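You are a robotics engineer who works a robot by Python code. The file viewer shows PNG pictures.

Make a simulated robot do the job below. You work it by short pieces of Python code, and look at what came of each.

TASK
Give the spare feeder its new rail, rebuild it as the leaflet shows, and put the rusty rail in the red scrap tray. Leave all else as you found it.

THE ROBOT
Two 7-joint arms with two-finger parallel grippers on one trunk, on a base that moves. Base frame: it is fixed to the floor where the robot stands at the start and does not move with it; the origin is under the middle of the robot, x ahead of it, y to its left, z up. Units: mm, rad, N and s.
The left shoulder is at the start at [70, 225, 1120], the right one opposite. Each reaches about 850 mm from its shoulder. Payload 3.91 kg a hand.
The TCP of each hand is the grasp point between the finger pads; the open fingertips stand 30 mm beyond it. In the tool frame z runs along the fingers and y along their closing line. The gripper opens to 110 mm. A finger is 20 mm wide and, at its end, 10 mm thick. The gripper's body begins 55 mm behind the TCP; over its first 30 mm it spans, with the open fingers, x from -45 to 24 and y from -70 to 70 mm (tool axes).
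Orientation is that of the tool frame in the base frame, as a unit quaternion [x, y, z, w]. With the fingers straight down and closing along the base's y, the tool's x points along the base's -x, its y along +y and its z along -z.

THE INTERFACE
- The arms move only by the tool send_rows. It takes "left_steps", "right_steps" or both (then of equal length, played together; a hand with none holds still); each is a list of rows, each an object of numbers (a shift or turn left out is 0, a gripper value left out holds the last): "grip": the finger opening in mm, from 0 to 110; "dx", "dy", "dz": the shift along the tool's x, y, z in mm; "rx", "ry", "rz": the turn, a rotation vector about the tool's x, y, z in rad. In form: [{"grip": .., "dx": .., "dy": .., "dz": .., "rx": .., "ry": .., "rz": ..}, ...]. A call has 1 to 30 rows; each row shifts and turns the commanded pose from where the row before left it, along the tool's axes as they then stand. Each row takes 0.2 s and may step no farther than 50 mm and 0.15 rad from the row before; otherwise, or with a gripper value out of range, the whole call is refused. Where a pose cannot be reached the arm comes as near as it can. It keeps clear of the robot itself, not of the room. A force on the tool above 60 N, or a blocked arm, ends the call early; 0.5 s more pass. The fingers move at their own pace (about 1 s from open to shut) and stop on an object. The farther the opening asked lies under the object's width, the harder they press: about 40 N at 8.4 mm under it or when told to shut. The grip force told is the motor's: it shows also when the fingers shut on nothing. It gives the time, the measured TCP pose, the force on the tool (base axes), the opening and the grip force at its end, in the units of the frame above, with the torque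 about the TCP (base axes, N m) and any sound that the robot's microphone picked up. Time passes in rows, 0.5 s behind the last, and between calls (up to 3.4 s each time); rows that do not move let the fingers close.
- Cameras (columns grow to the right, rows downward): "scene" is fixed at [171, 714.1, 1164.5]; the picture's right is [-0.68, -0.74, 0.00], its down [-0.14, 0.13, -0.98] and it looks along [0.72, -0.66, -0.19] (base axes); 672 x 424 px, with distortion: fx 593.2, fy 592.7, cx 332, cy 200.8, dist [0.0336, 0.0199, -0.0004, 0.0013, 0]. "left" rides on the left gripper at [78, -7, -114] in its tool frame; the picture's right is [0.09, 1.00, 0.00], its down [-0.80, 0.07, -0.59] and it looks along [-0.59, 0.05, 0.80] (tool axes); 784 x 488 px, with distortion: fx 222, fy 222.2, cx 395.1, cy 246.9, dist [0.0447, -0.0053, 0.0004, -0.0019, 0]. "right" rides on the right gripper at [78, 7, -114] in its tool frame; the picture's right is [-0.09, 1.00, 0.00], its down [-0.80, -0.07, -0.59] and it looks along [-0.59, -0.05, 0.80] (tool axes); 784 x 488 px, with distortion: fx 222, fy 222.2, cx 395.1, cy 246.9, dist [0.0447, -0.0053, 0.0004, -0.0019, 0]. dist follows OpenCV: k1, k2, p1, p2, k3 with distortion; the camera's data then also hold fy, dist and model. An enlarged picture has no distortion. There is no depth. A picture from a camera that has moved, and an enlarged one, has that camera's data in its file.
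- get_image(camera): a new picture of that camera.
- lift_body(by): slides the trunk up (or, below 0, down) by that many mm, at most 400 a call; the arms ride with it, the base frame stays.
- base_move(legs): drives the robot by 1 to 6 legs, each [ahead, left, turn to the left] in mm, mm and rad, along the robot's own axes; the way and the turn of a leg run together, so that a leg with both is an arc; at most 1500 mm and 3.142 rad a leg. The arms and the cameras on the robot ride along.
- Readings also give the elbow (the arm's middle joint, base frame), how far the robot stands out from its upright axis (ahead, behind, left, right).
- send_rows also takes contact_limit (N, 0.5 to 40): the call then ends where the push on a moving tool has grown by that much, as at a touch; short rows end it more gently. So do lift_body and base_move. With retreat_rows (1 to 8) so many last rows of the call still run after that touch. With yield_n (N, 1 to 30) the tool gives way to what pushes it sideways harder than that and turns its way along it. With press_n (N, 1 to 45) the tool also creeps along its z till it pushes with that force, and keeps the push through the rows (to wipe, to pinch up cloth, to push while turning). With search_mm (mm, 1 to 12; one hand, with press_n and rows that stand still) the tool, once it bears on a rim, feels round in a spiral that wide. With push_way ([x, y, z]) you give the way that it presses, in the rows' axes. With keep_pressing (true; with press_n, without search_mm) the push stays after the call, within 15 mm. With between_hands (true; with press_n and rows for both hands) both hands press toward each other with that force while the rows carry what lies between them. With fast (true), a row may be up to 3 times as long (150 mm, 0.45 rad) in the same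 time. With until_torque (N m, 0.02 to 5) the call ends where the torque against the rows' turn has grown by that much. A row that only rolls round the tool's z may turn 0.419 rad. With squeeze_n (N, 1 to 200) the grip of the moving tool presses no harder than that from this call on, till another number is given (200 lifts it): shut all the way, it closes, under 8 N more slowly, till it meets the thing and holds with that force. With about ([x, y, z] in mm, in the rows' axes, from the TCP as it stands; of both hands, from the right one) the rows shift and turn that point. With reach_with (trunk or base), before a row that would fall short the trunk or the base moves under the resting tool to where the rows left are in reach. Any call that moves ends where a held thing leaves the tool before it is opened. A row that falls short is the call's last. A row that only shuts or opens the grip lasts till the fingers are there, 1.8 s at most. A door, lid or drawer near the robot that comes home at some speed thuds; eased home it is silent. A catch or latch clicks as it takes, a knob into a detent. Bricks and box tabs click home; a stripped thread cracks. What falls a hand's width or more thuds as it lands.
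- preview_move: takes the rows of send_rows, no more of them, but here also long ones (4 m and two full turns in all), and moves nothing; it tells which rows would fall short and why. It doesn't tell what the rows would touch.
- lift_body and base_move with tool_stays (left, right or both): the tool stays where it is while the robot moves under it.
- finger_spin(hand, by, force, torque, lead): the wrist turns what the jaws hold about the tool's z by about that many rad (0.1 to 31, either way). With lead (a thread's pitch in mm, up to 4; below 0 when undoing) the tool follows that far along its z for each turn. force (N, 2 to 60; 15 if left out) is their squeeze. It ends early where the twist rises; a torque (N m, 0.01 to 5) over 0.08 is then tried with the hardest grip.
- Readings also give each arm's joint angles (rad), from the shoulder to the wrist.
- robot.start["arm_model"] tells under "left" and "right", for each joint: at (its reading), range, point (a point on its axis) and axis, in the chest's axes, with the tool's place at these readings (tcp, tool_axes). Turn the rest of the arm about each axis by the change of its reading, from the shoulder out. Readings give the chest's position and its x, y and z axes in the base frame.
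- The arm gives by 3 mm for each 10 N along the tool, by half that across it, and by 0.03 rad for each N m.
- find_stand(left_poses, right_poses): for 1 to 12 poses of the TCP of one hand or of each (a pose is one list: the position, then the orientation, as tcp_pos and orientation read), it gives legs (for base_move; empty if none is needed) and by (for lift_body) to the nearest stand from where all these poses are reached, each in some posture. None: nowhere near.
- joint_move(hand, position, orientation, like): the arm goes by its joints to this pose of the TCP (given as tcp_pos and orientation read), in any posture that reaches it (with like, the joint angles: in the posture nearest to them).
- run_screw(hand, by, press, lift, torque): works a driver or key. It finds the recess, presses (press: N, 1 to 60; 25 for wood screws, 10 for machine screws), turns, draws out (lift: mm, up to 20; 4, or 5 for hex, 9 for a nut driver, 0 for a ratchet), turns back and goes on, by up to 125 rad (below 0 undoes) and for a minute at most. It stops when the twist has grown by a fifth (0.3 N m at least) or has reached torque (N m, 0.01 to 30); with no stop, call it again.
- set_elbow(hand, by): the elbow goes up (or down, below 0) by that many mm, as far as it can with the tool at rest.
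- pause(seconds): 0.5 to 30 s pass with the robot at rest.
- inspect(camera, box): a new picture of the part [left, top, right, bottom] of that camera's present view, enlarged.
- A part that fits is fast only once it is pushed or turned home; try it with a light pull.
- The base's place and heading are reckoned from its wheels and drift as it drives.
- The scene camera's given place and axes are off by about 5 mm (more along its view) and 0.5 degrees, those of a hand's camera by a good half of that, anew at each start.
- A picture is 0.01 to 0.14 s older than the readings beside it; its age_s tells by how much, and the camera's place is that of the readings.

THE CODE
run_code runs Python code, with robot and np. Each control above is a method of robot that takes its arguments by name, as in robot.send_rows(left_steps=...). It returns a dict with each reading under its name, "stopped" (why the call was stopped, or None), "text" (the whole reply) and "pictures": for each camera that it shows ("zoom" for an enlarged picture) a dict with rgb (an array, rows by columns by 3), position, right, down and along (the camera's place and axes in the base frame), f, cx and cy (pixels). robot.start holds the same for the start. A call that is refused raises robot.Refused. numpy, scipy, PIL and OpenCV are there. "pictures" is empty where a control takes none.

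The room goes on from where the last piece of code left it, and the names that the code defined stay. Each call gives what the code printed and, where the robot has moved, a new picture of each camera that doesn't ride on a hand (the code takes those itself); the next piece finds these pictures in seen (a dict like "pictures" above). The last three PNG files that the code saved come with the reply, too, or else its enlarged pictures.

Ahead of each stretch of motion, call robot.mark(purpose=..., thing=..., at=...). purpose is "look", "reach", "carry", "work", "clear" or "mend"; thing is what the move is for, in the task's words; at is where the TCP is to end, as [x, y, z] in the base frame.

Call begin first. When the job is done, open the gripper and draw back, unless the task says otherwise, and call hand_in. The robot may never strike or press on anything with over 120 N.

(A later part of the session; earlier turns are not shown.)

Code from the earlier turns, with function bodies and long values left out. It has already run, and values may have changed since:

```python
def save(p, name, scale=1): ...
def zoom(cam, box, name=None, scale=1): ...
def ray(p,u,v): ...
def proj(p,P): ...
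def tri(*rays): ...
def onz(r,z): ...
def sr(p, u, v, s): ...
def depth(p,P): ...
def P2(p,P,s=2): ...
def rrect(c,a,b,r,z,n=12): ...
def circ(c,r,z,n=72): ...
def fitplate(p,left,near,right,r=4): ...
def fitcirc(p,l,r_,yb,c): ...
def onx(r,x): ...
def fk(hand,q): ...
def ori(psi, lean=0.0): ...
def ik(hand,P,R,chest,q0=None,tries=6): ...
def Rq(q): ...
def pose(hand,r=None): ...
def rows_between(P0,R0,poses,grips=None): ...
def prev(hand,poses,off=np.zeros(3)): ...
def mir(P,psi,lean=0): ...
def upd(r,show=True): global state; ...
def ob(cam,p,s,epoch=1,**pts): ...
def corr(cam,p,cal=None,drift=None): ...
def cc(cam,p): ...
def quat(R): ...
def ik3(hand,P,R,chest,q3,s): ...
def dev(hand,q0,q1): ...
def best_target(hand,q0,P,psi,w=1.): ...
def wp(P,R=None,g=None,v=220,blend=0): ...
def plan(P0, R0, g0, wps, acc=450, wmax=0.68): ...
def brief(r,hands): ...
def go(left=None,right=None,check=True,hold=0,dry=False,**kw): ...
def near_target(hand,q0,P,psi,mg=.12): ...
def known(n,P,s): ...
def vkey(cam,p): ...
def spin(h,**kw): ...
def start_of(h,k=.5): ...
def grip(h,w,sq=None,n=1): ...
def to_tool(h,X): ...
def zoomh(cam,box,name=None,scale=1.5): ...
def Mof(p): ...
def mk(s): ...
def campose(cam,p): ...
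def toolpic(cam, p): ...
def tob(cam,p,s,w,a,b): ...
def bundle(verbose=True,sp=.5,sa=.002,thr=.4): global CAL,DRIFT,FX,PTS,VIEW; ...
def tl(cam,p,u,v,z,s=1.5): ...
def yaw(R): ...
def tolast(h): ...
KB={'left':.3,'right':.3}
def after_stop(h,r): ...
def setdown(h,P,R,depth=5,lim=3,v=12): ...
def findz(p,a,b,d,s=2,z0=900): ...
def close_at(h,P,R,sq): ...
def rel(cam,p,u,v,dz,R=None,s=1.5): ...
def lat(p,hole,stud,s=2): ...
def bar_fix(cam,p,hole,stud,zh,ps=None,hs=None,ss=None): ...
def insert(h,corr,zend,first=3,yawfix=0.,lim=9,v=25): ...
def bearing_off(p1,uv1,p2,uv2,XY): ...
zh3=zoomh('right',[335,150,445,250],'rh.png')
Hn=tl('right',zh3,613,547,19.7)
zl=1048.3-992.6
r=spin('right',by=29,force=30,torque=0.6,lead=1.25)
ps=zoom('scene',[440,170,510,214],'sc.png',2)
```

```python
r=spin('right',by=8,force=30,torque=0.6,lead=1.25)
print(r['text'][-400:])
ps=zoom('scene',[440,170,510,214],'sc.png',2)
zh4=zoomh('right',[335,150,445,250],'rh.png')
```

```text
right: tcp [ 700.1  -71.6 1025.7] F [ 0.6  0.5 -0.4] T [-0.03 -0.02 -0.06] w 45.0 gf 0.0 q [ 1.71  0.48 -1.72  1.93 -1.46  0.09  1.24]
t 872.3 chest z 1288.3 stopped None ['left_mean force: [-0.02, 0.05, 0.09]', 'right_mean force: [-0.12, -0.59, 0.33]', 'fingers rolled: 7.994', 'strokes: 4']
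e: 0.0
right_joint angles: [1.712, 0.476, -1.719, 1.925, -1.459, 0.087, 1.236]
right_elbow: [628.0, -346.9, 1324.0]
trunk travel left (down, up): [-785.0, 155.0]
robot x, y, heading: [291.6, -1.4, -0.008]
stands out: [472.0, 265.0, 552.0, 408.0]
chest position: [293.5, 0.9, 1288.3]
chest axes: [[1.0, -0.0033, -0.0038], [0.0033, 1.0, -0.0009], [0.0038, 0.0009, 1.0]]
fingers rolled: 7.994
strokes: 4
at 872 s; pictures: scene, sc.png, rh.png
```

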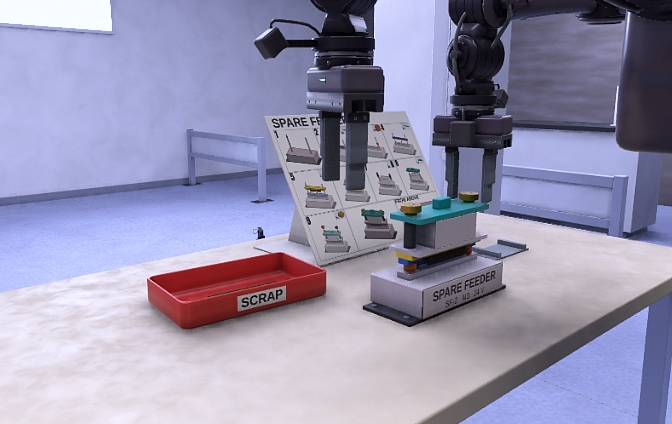

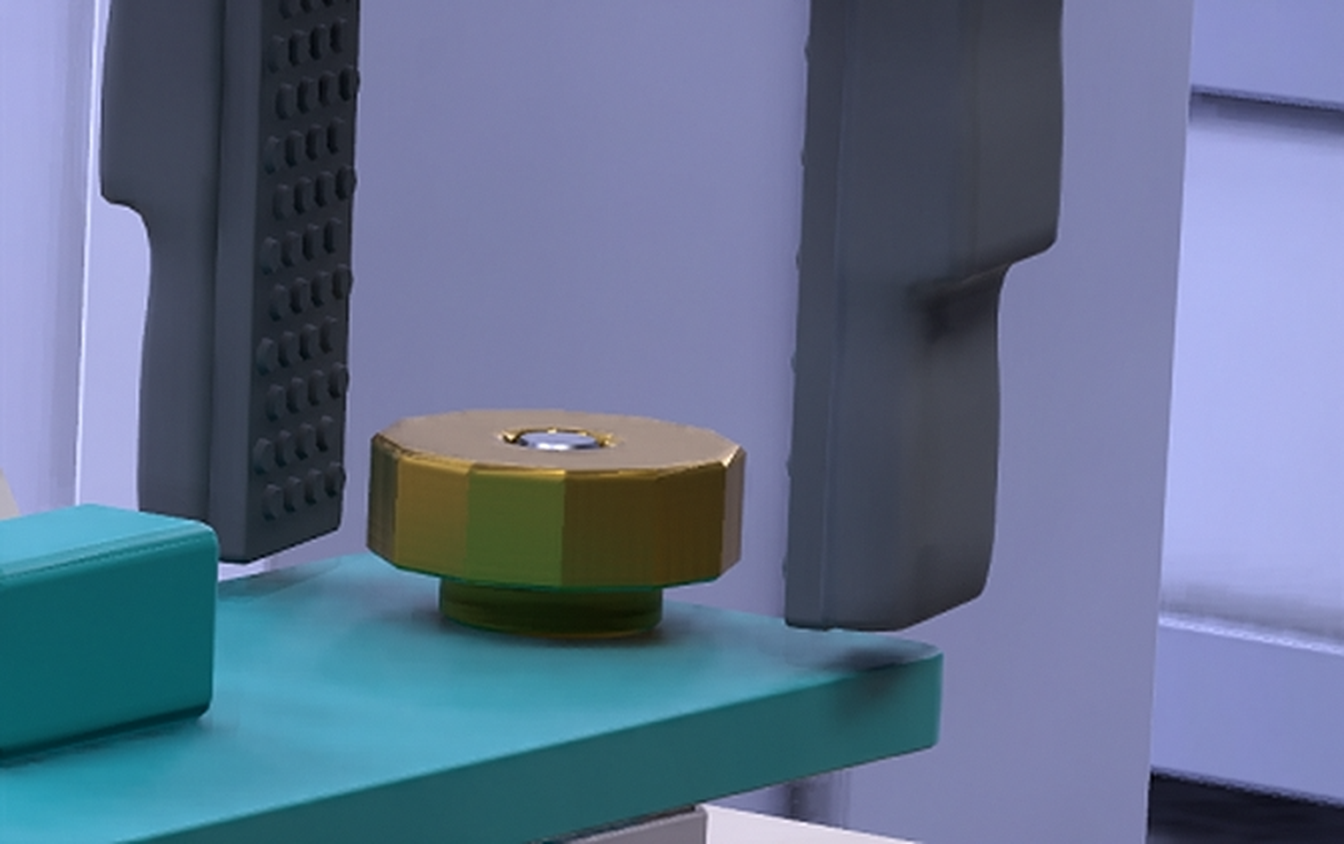

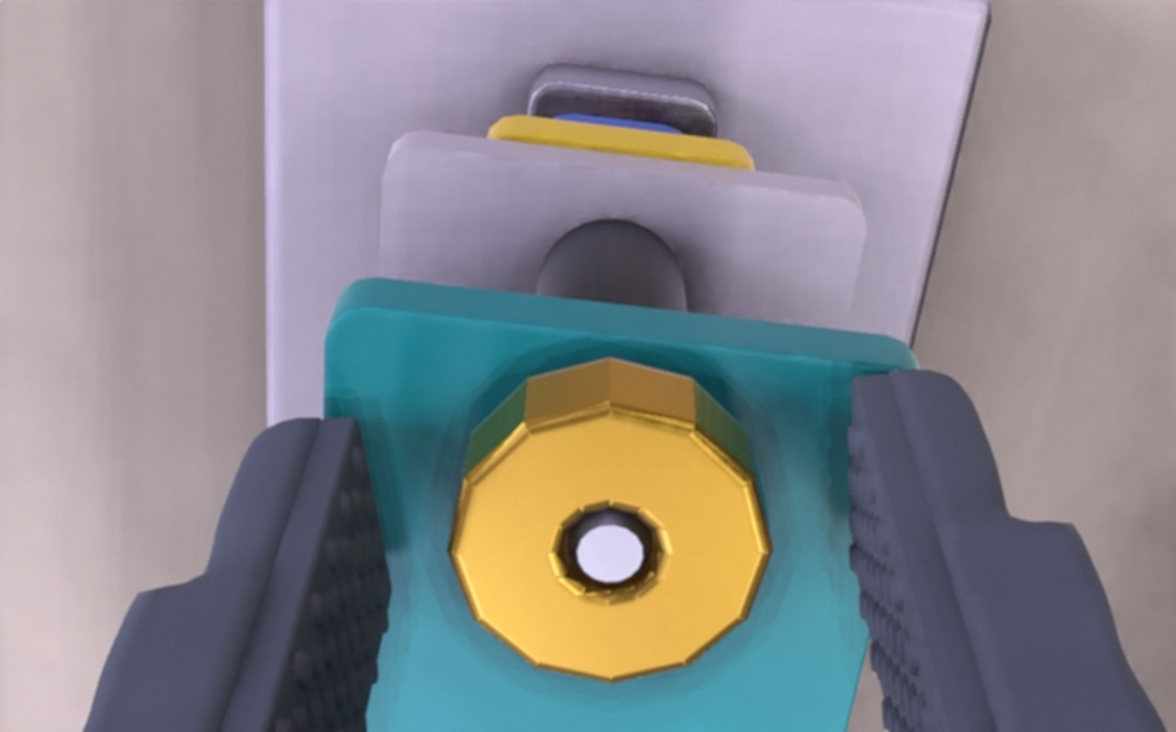

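```python
print(r['text'])
ps=zoom('scene',[380,175,490,244],'sc.png',2)
```

```text
time_s: 872.3
left_tcp_pos: [660.6, 242.1, 1089.6]
left_orientation: [0.821, 0.57, -0.001, 0.001]
left_wrist_force: [-0.7, 0.2, 0.3]
left_mean force: [-0.02, 0.05, 0.09]
left_ft_torque: [-0.02, -0.01, -0.01]
left_gripper_width: 59.7
left_grip_force: 0.1
left_joint angles: [2.306, 1.054, -2.15, 2.276, -1.407, 0.309, 0.792]
left_elbow: [487.9, 475.1, 1388.7]
right_tcp_pos: [700.1, -71.6, 1025.7]
right_orientation: [0.776, -0.631, 0.002, 0.005]
right_wrist_force: [0.6, 0.5, -0.4]
right_mean force: [-0.12, -0.59, 0.33]
right_ft_torque: [-0.03, -0.02, -0.06]
right_gripper_width: 45.0
right_grip_force: 0.0
right_joint angles: [1.712, 0.476, -1.719, 1.925, -1.459, 0.087, 1.236]
right_elbow: [628.0, -346.9, 1324.0]
trunk travel left (down, up): [-785.0, 155.0]
robot x, y, heading: [291.6, -1.4, -0.008]
stands out: [472.0, 265.0, 552.0, 408.0]
chest position: [293.5, 0.9, 1288.3]
chest axes: [[1.0, -0.0033, -0.0038], [0.0033, 1.0, -0.0009], [0.0038, 0.0009, 1.0]]
fingers rolled: 7.994
strokes: 4
at 872 s; pictures: sc.png
```

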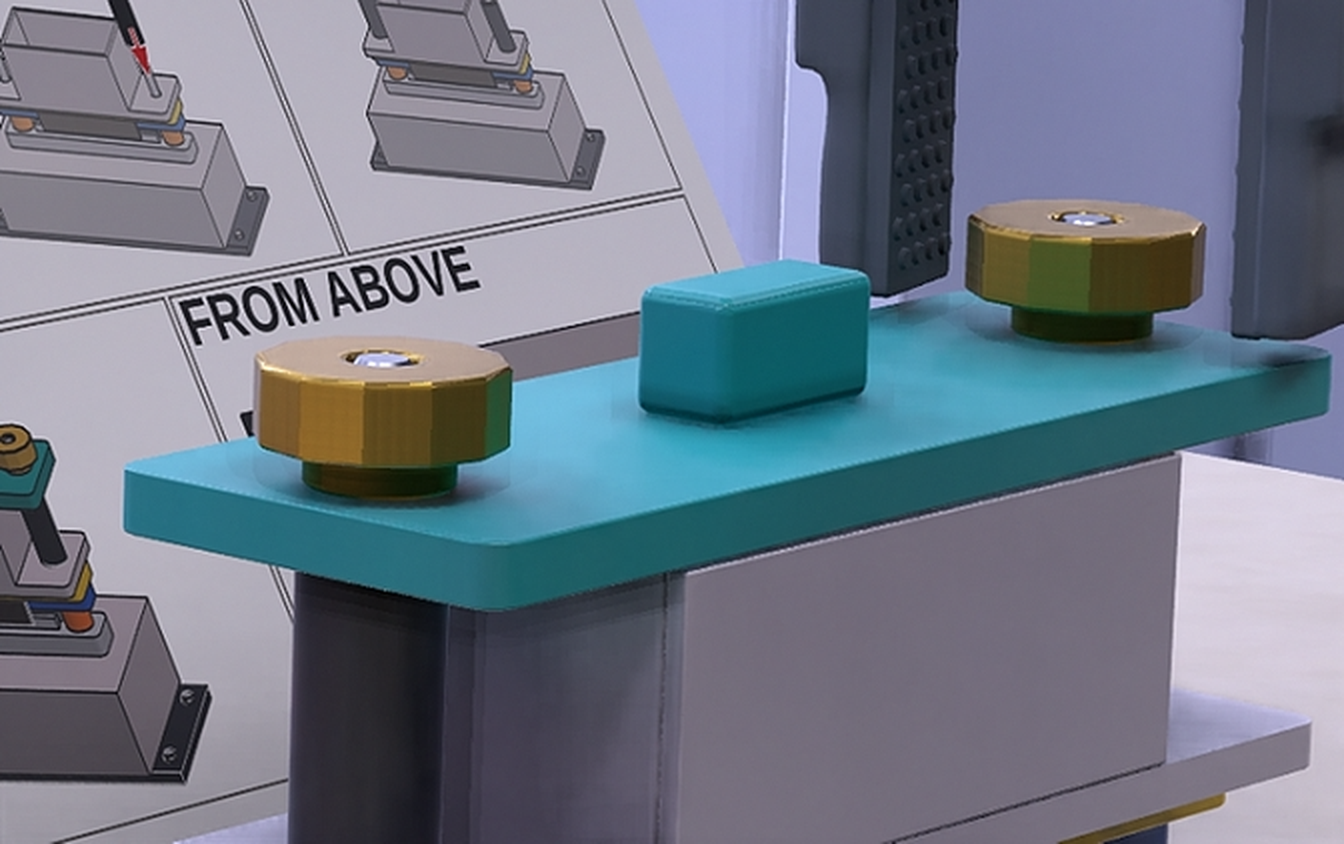

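```python
r=spin('right',by=2.5,force=30,torque=0.6,lead=1.25)
print(r['text'][-300:])
ps=zoom('scene',[440,170,510,214],'sc.png',2)
zh4=zoomh('right',[335,150,445,250],'rh.png')
```

```text
right: tcp [ 700.8  -70.7 1025.5] F [ 0.5  0.7 -0.1] T [ 0.02  0.   -0.02] w 44.7 gf 0.1 q [ 1.72  0.47 -1.72  1.92 -1.46  0.1   1.61]
t 889.2 chest z 1288.4 stopped None ['left_mean force: [-0.17, -0.02, -0.12]', 'right_mean force: [-0.21, 0.27, 0.63]', 'fingers rolled: 2.496', 'strokes: 2']
-348.0, 1328.2]
trunk travel left (down, up): [-783.0, 157.0]
robot x, y, heading: [291.6, -1.4, -0.008]
stands out: [472.0, 265.0, 552.0, 407.0]
chest position: [293.5, 0.9, 1288.4]
chest axes: [[1.0, -0.0033, -0.0038], [0.0033, 1.0, -0.0009], [0.0038, 0.0009, 1.0]]
fingers rolled: 2.496
strokes: 2
at 889 s; pictures: scene, sc.png, rh.png
```

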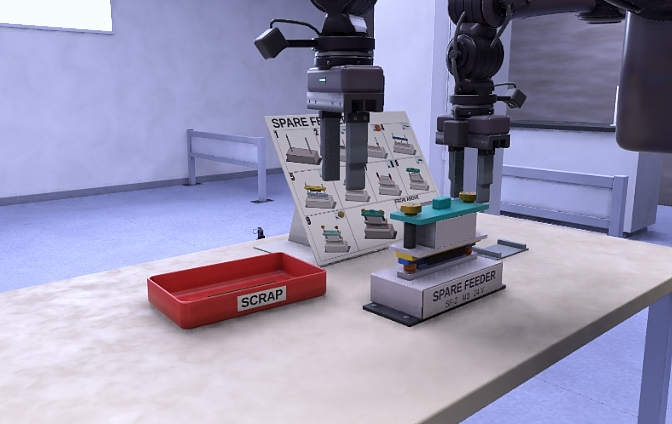

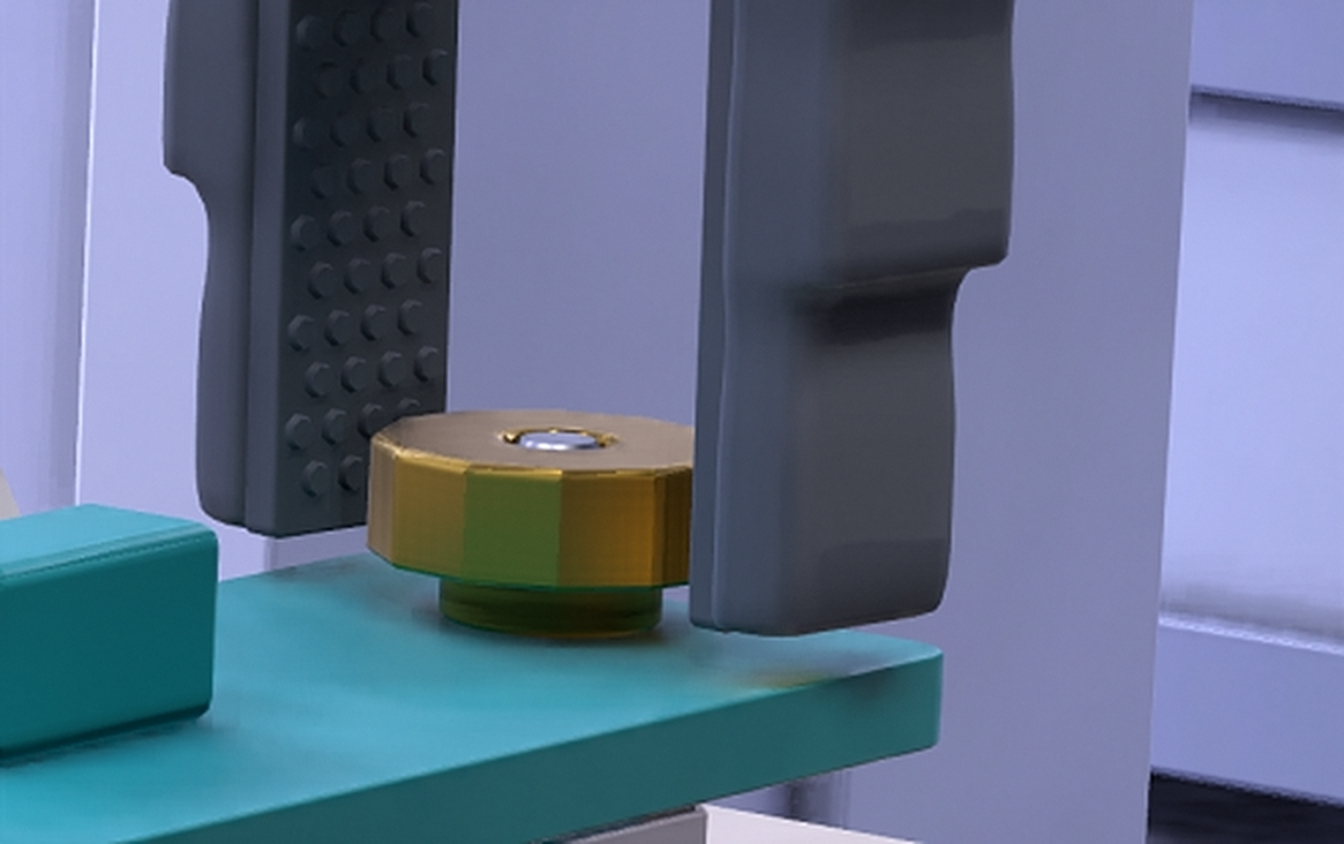

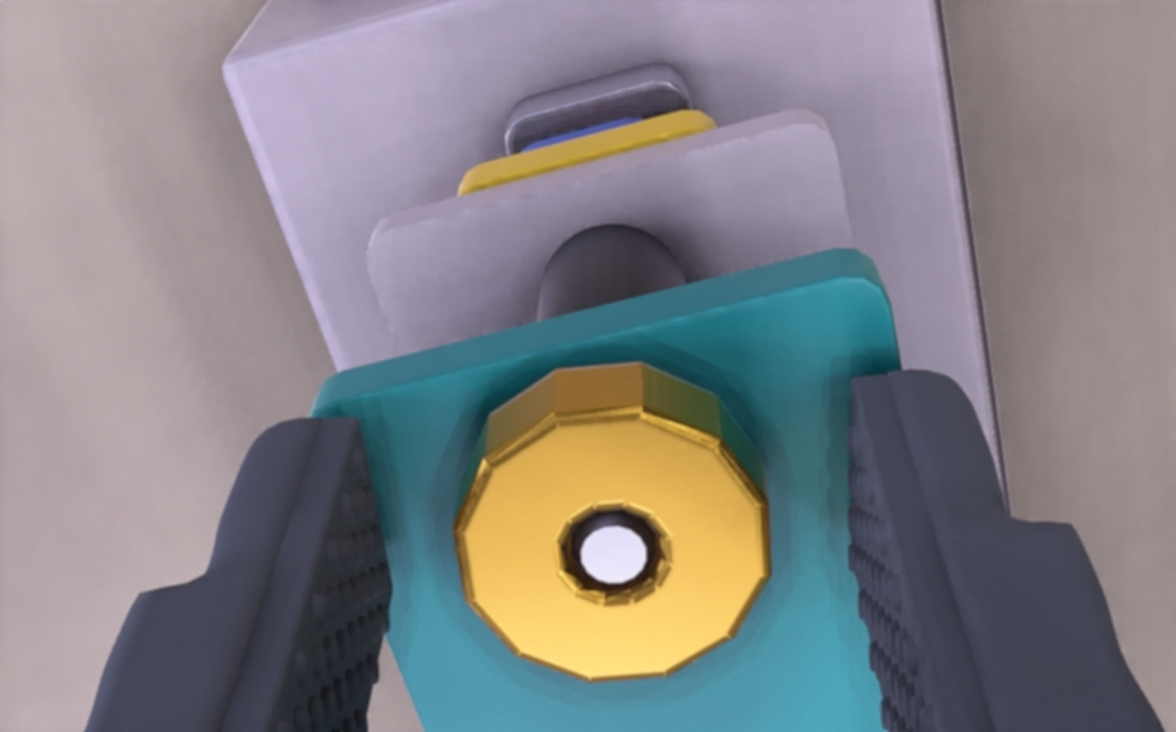

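```python
P0,R0=start_of('right'); print(yaw(R0))
robot.mark(purpose='clear',thing='right thumb nut',at=[650,-240,1100])
r=go(right=[wp(P0+[0,0,45],R0,v=150,blend=12),wp([650,-240,1100],R0,g=60,v=240)])
a=zoom('scene',[350,180,540,330],'a.png',2)
b=zoom('scene',[135,230,345,345],'b.png',2)
c=zoom('scene',[250,105,450,270],'c.png',2)
```

```text
-99.65397365334441
right: tcp [ 649.4 -242.1 1099.1] F [1.6 0.2 0.2] T [ 0.   -0.02 -0.01] w 59.3 gf 0.2 q [ 2.38  1.02 -2.19  2.31 -1.4   0.36  1.35]
    err [-0.6 -2.1 -0.9] rot(mrad) [0. 0. 0.]
t 891.5 chest z 1287.4 stopped None ["right joints allow a turn about the tool's z of: [1.571, -4.363]"]
at 892 s; pictures: scene, a.png, b.png, c.png
```

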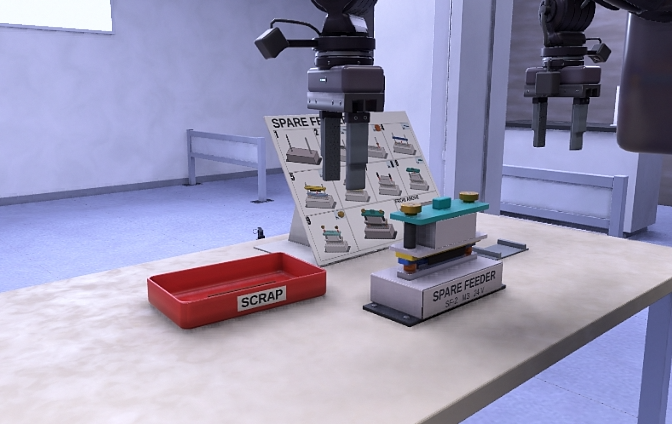

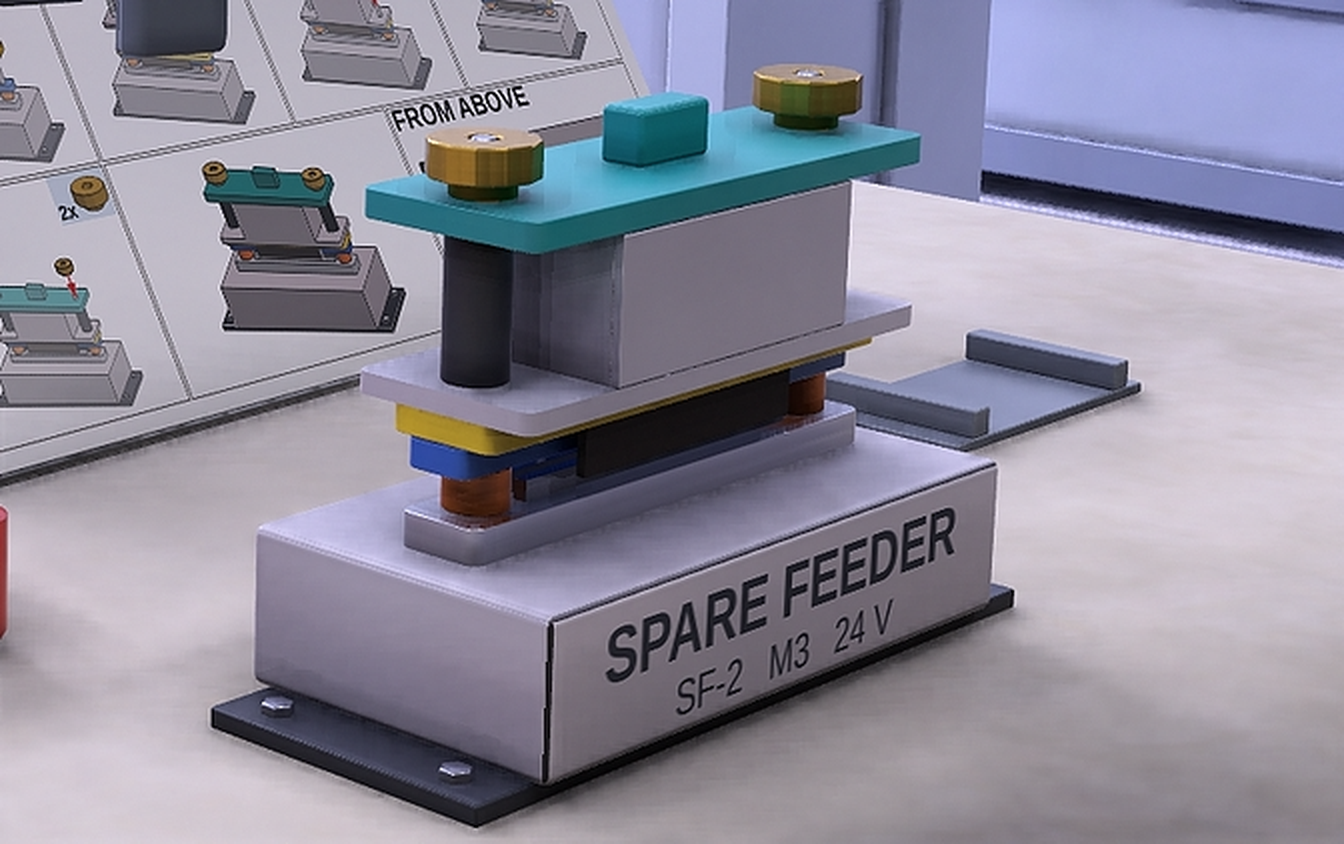

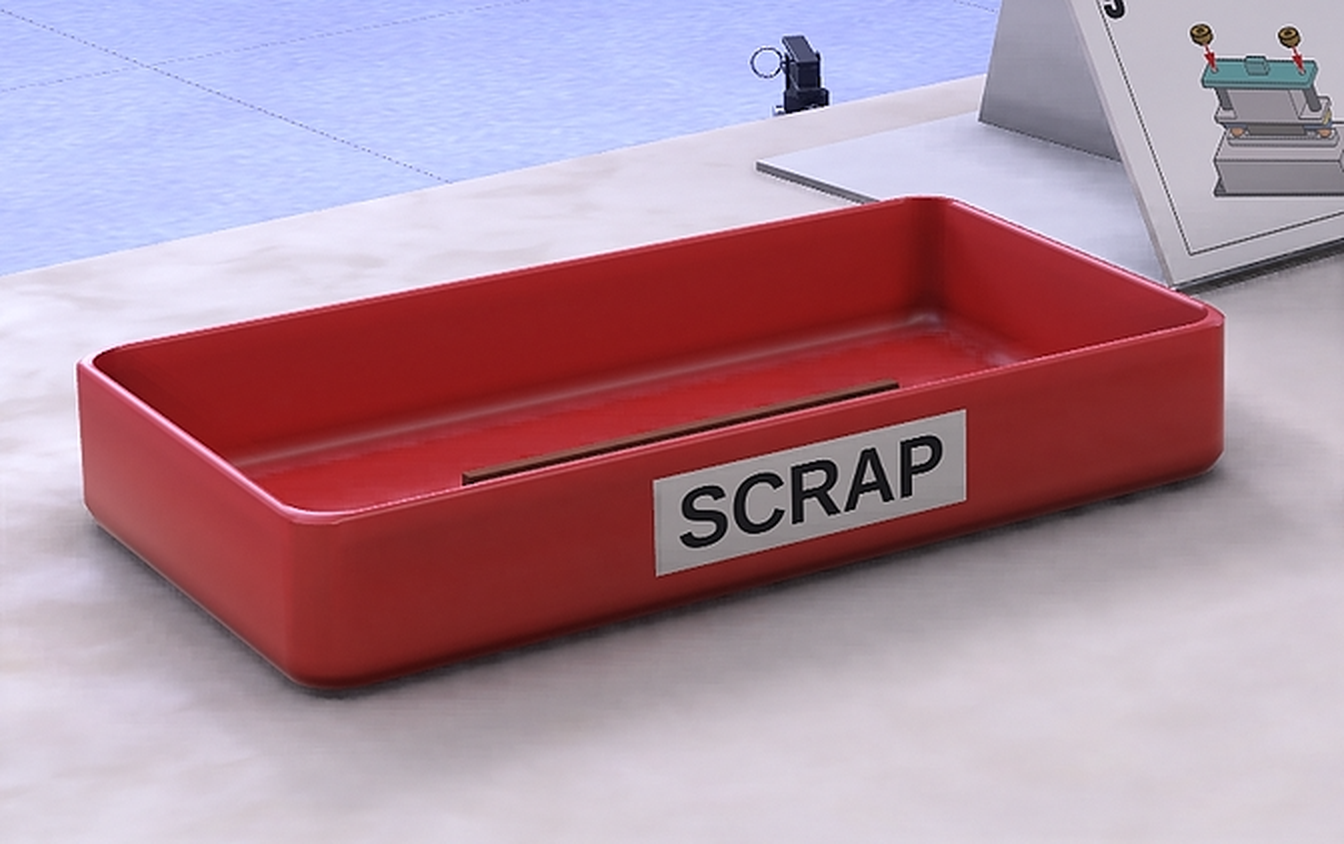

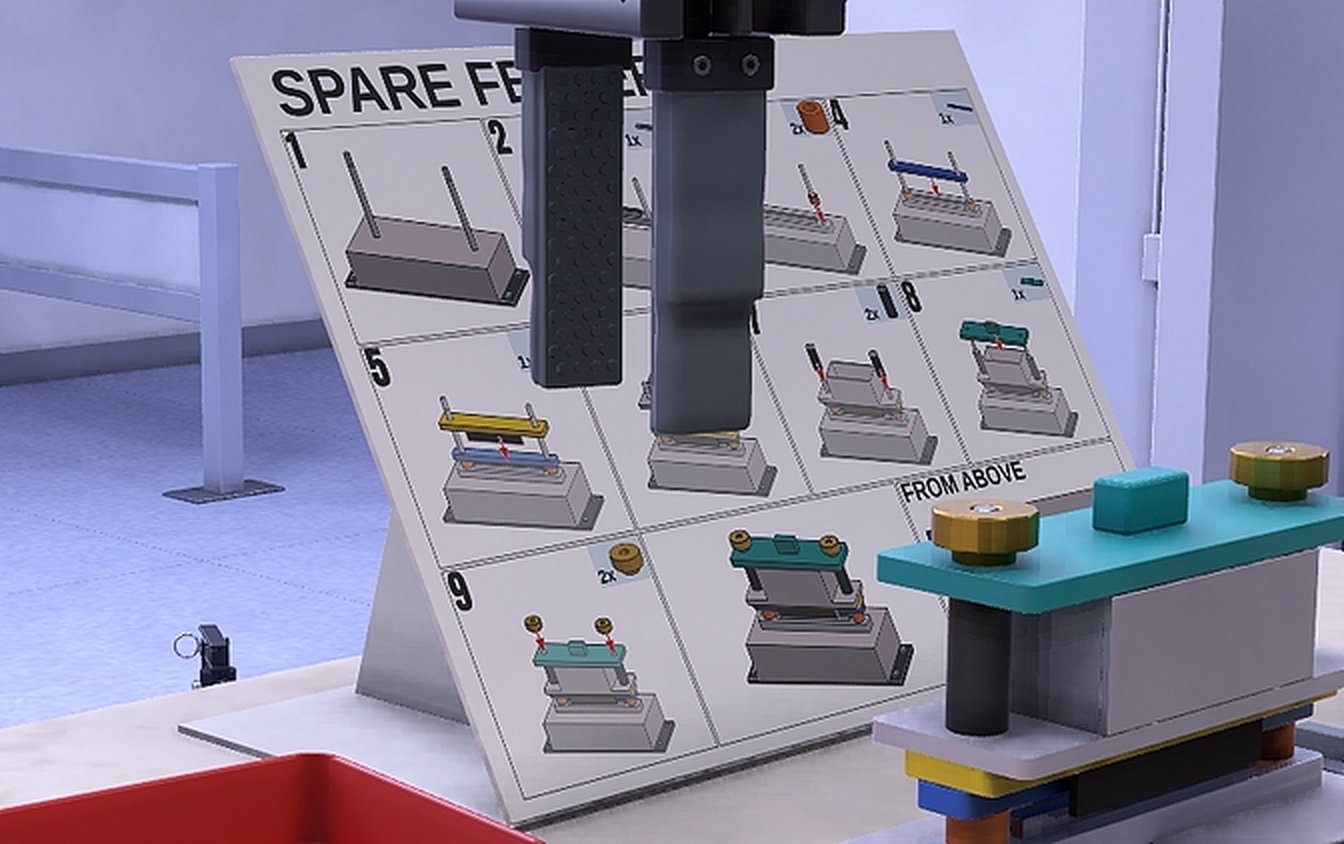

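```python
from PIL import Image
s0=robot.start['pictures']['scene']['rgb']; s1=robot.get_image(camera='scene')['pictures']['scene']['rgb']
im=np.vstack([s0[100:350,120:560],s1[100:350,120:560]])
Image.fromarray(im.astype('uint8')).resize((880,1000),Image.LANCZOS).save('cmp.png')
for h in('left','right'):
    Image.fromarray(robot.get_image(camera=h)['pictures'][h]['rgb'].astype('uint8')).resize((1176,732),Image.LANCZOS).save(h+'_f.png')
```

```text
at 892 s; pictures: cmp.png, left_f.png, right_f.png
```

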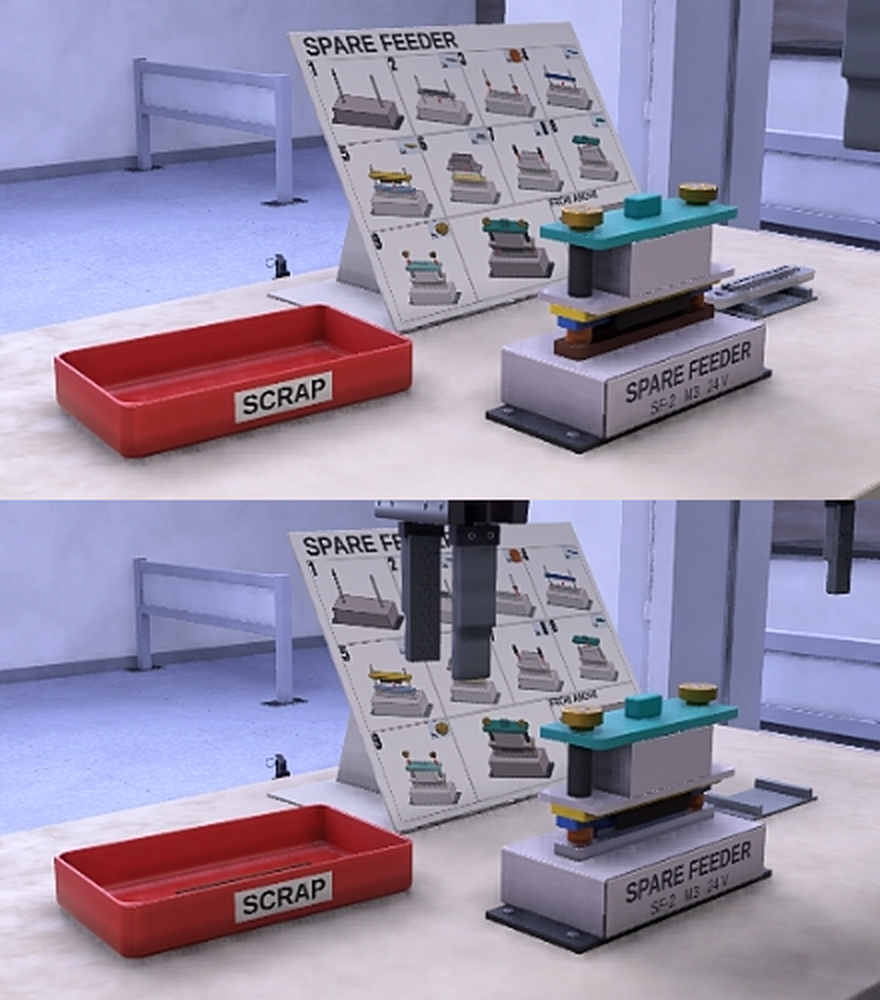

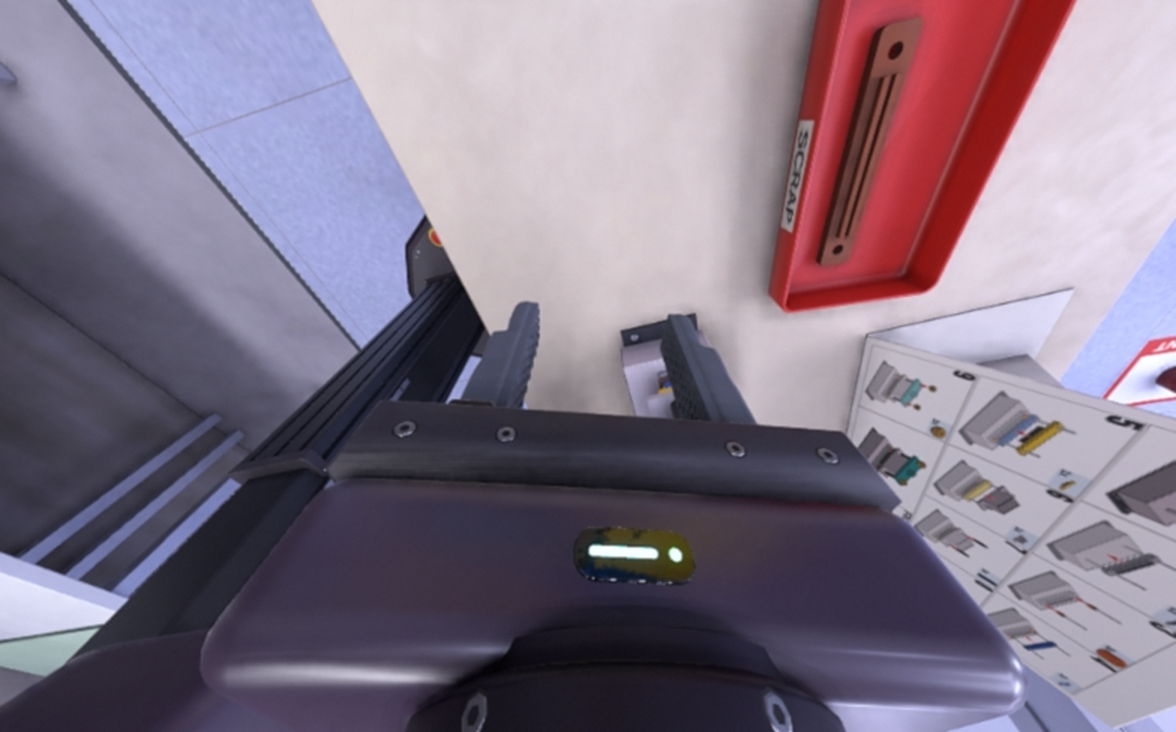

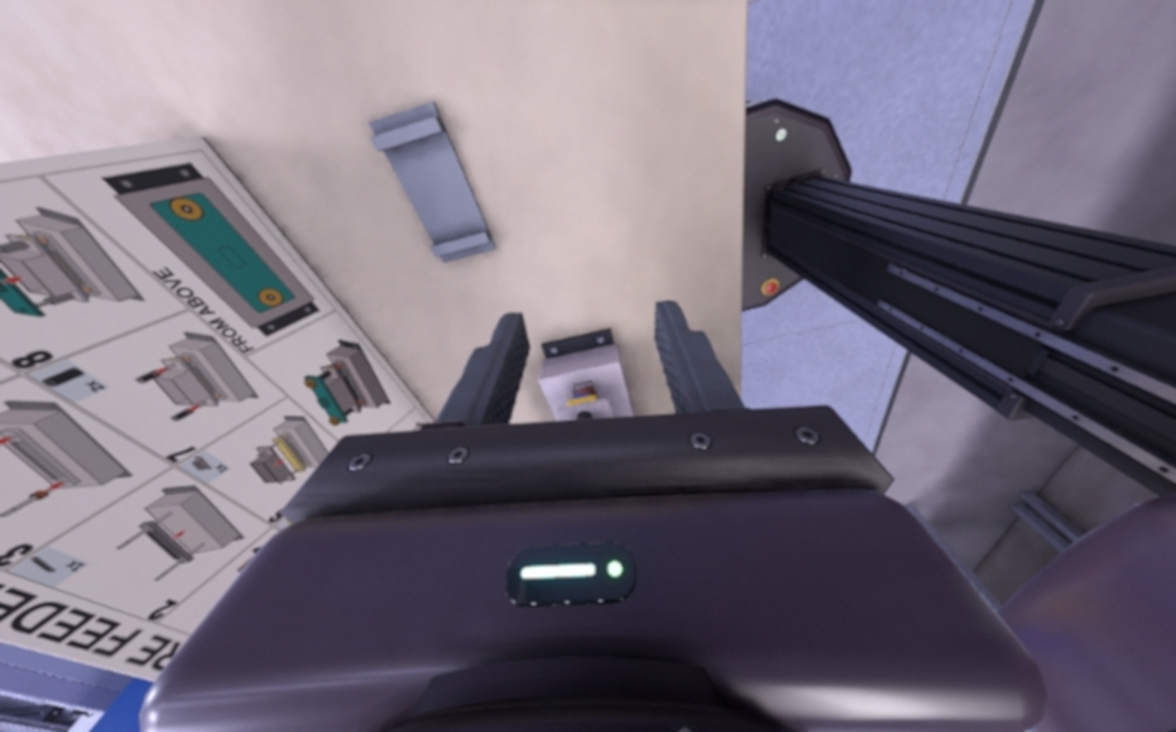

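Request:
hand_in()

```text
Handed in.
```

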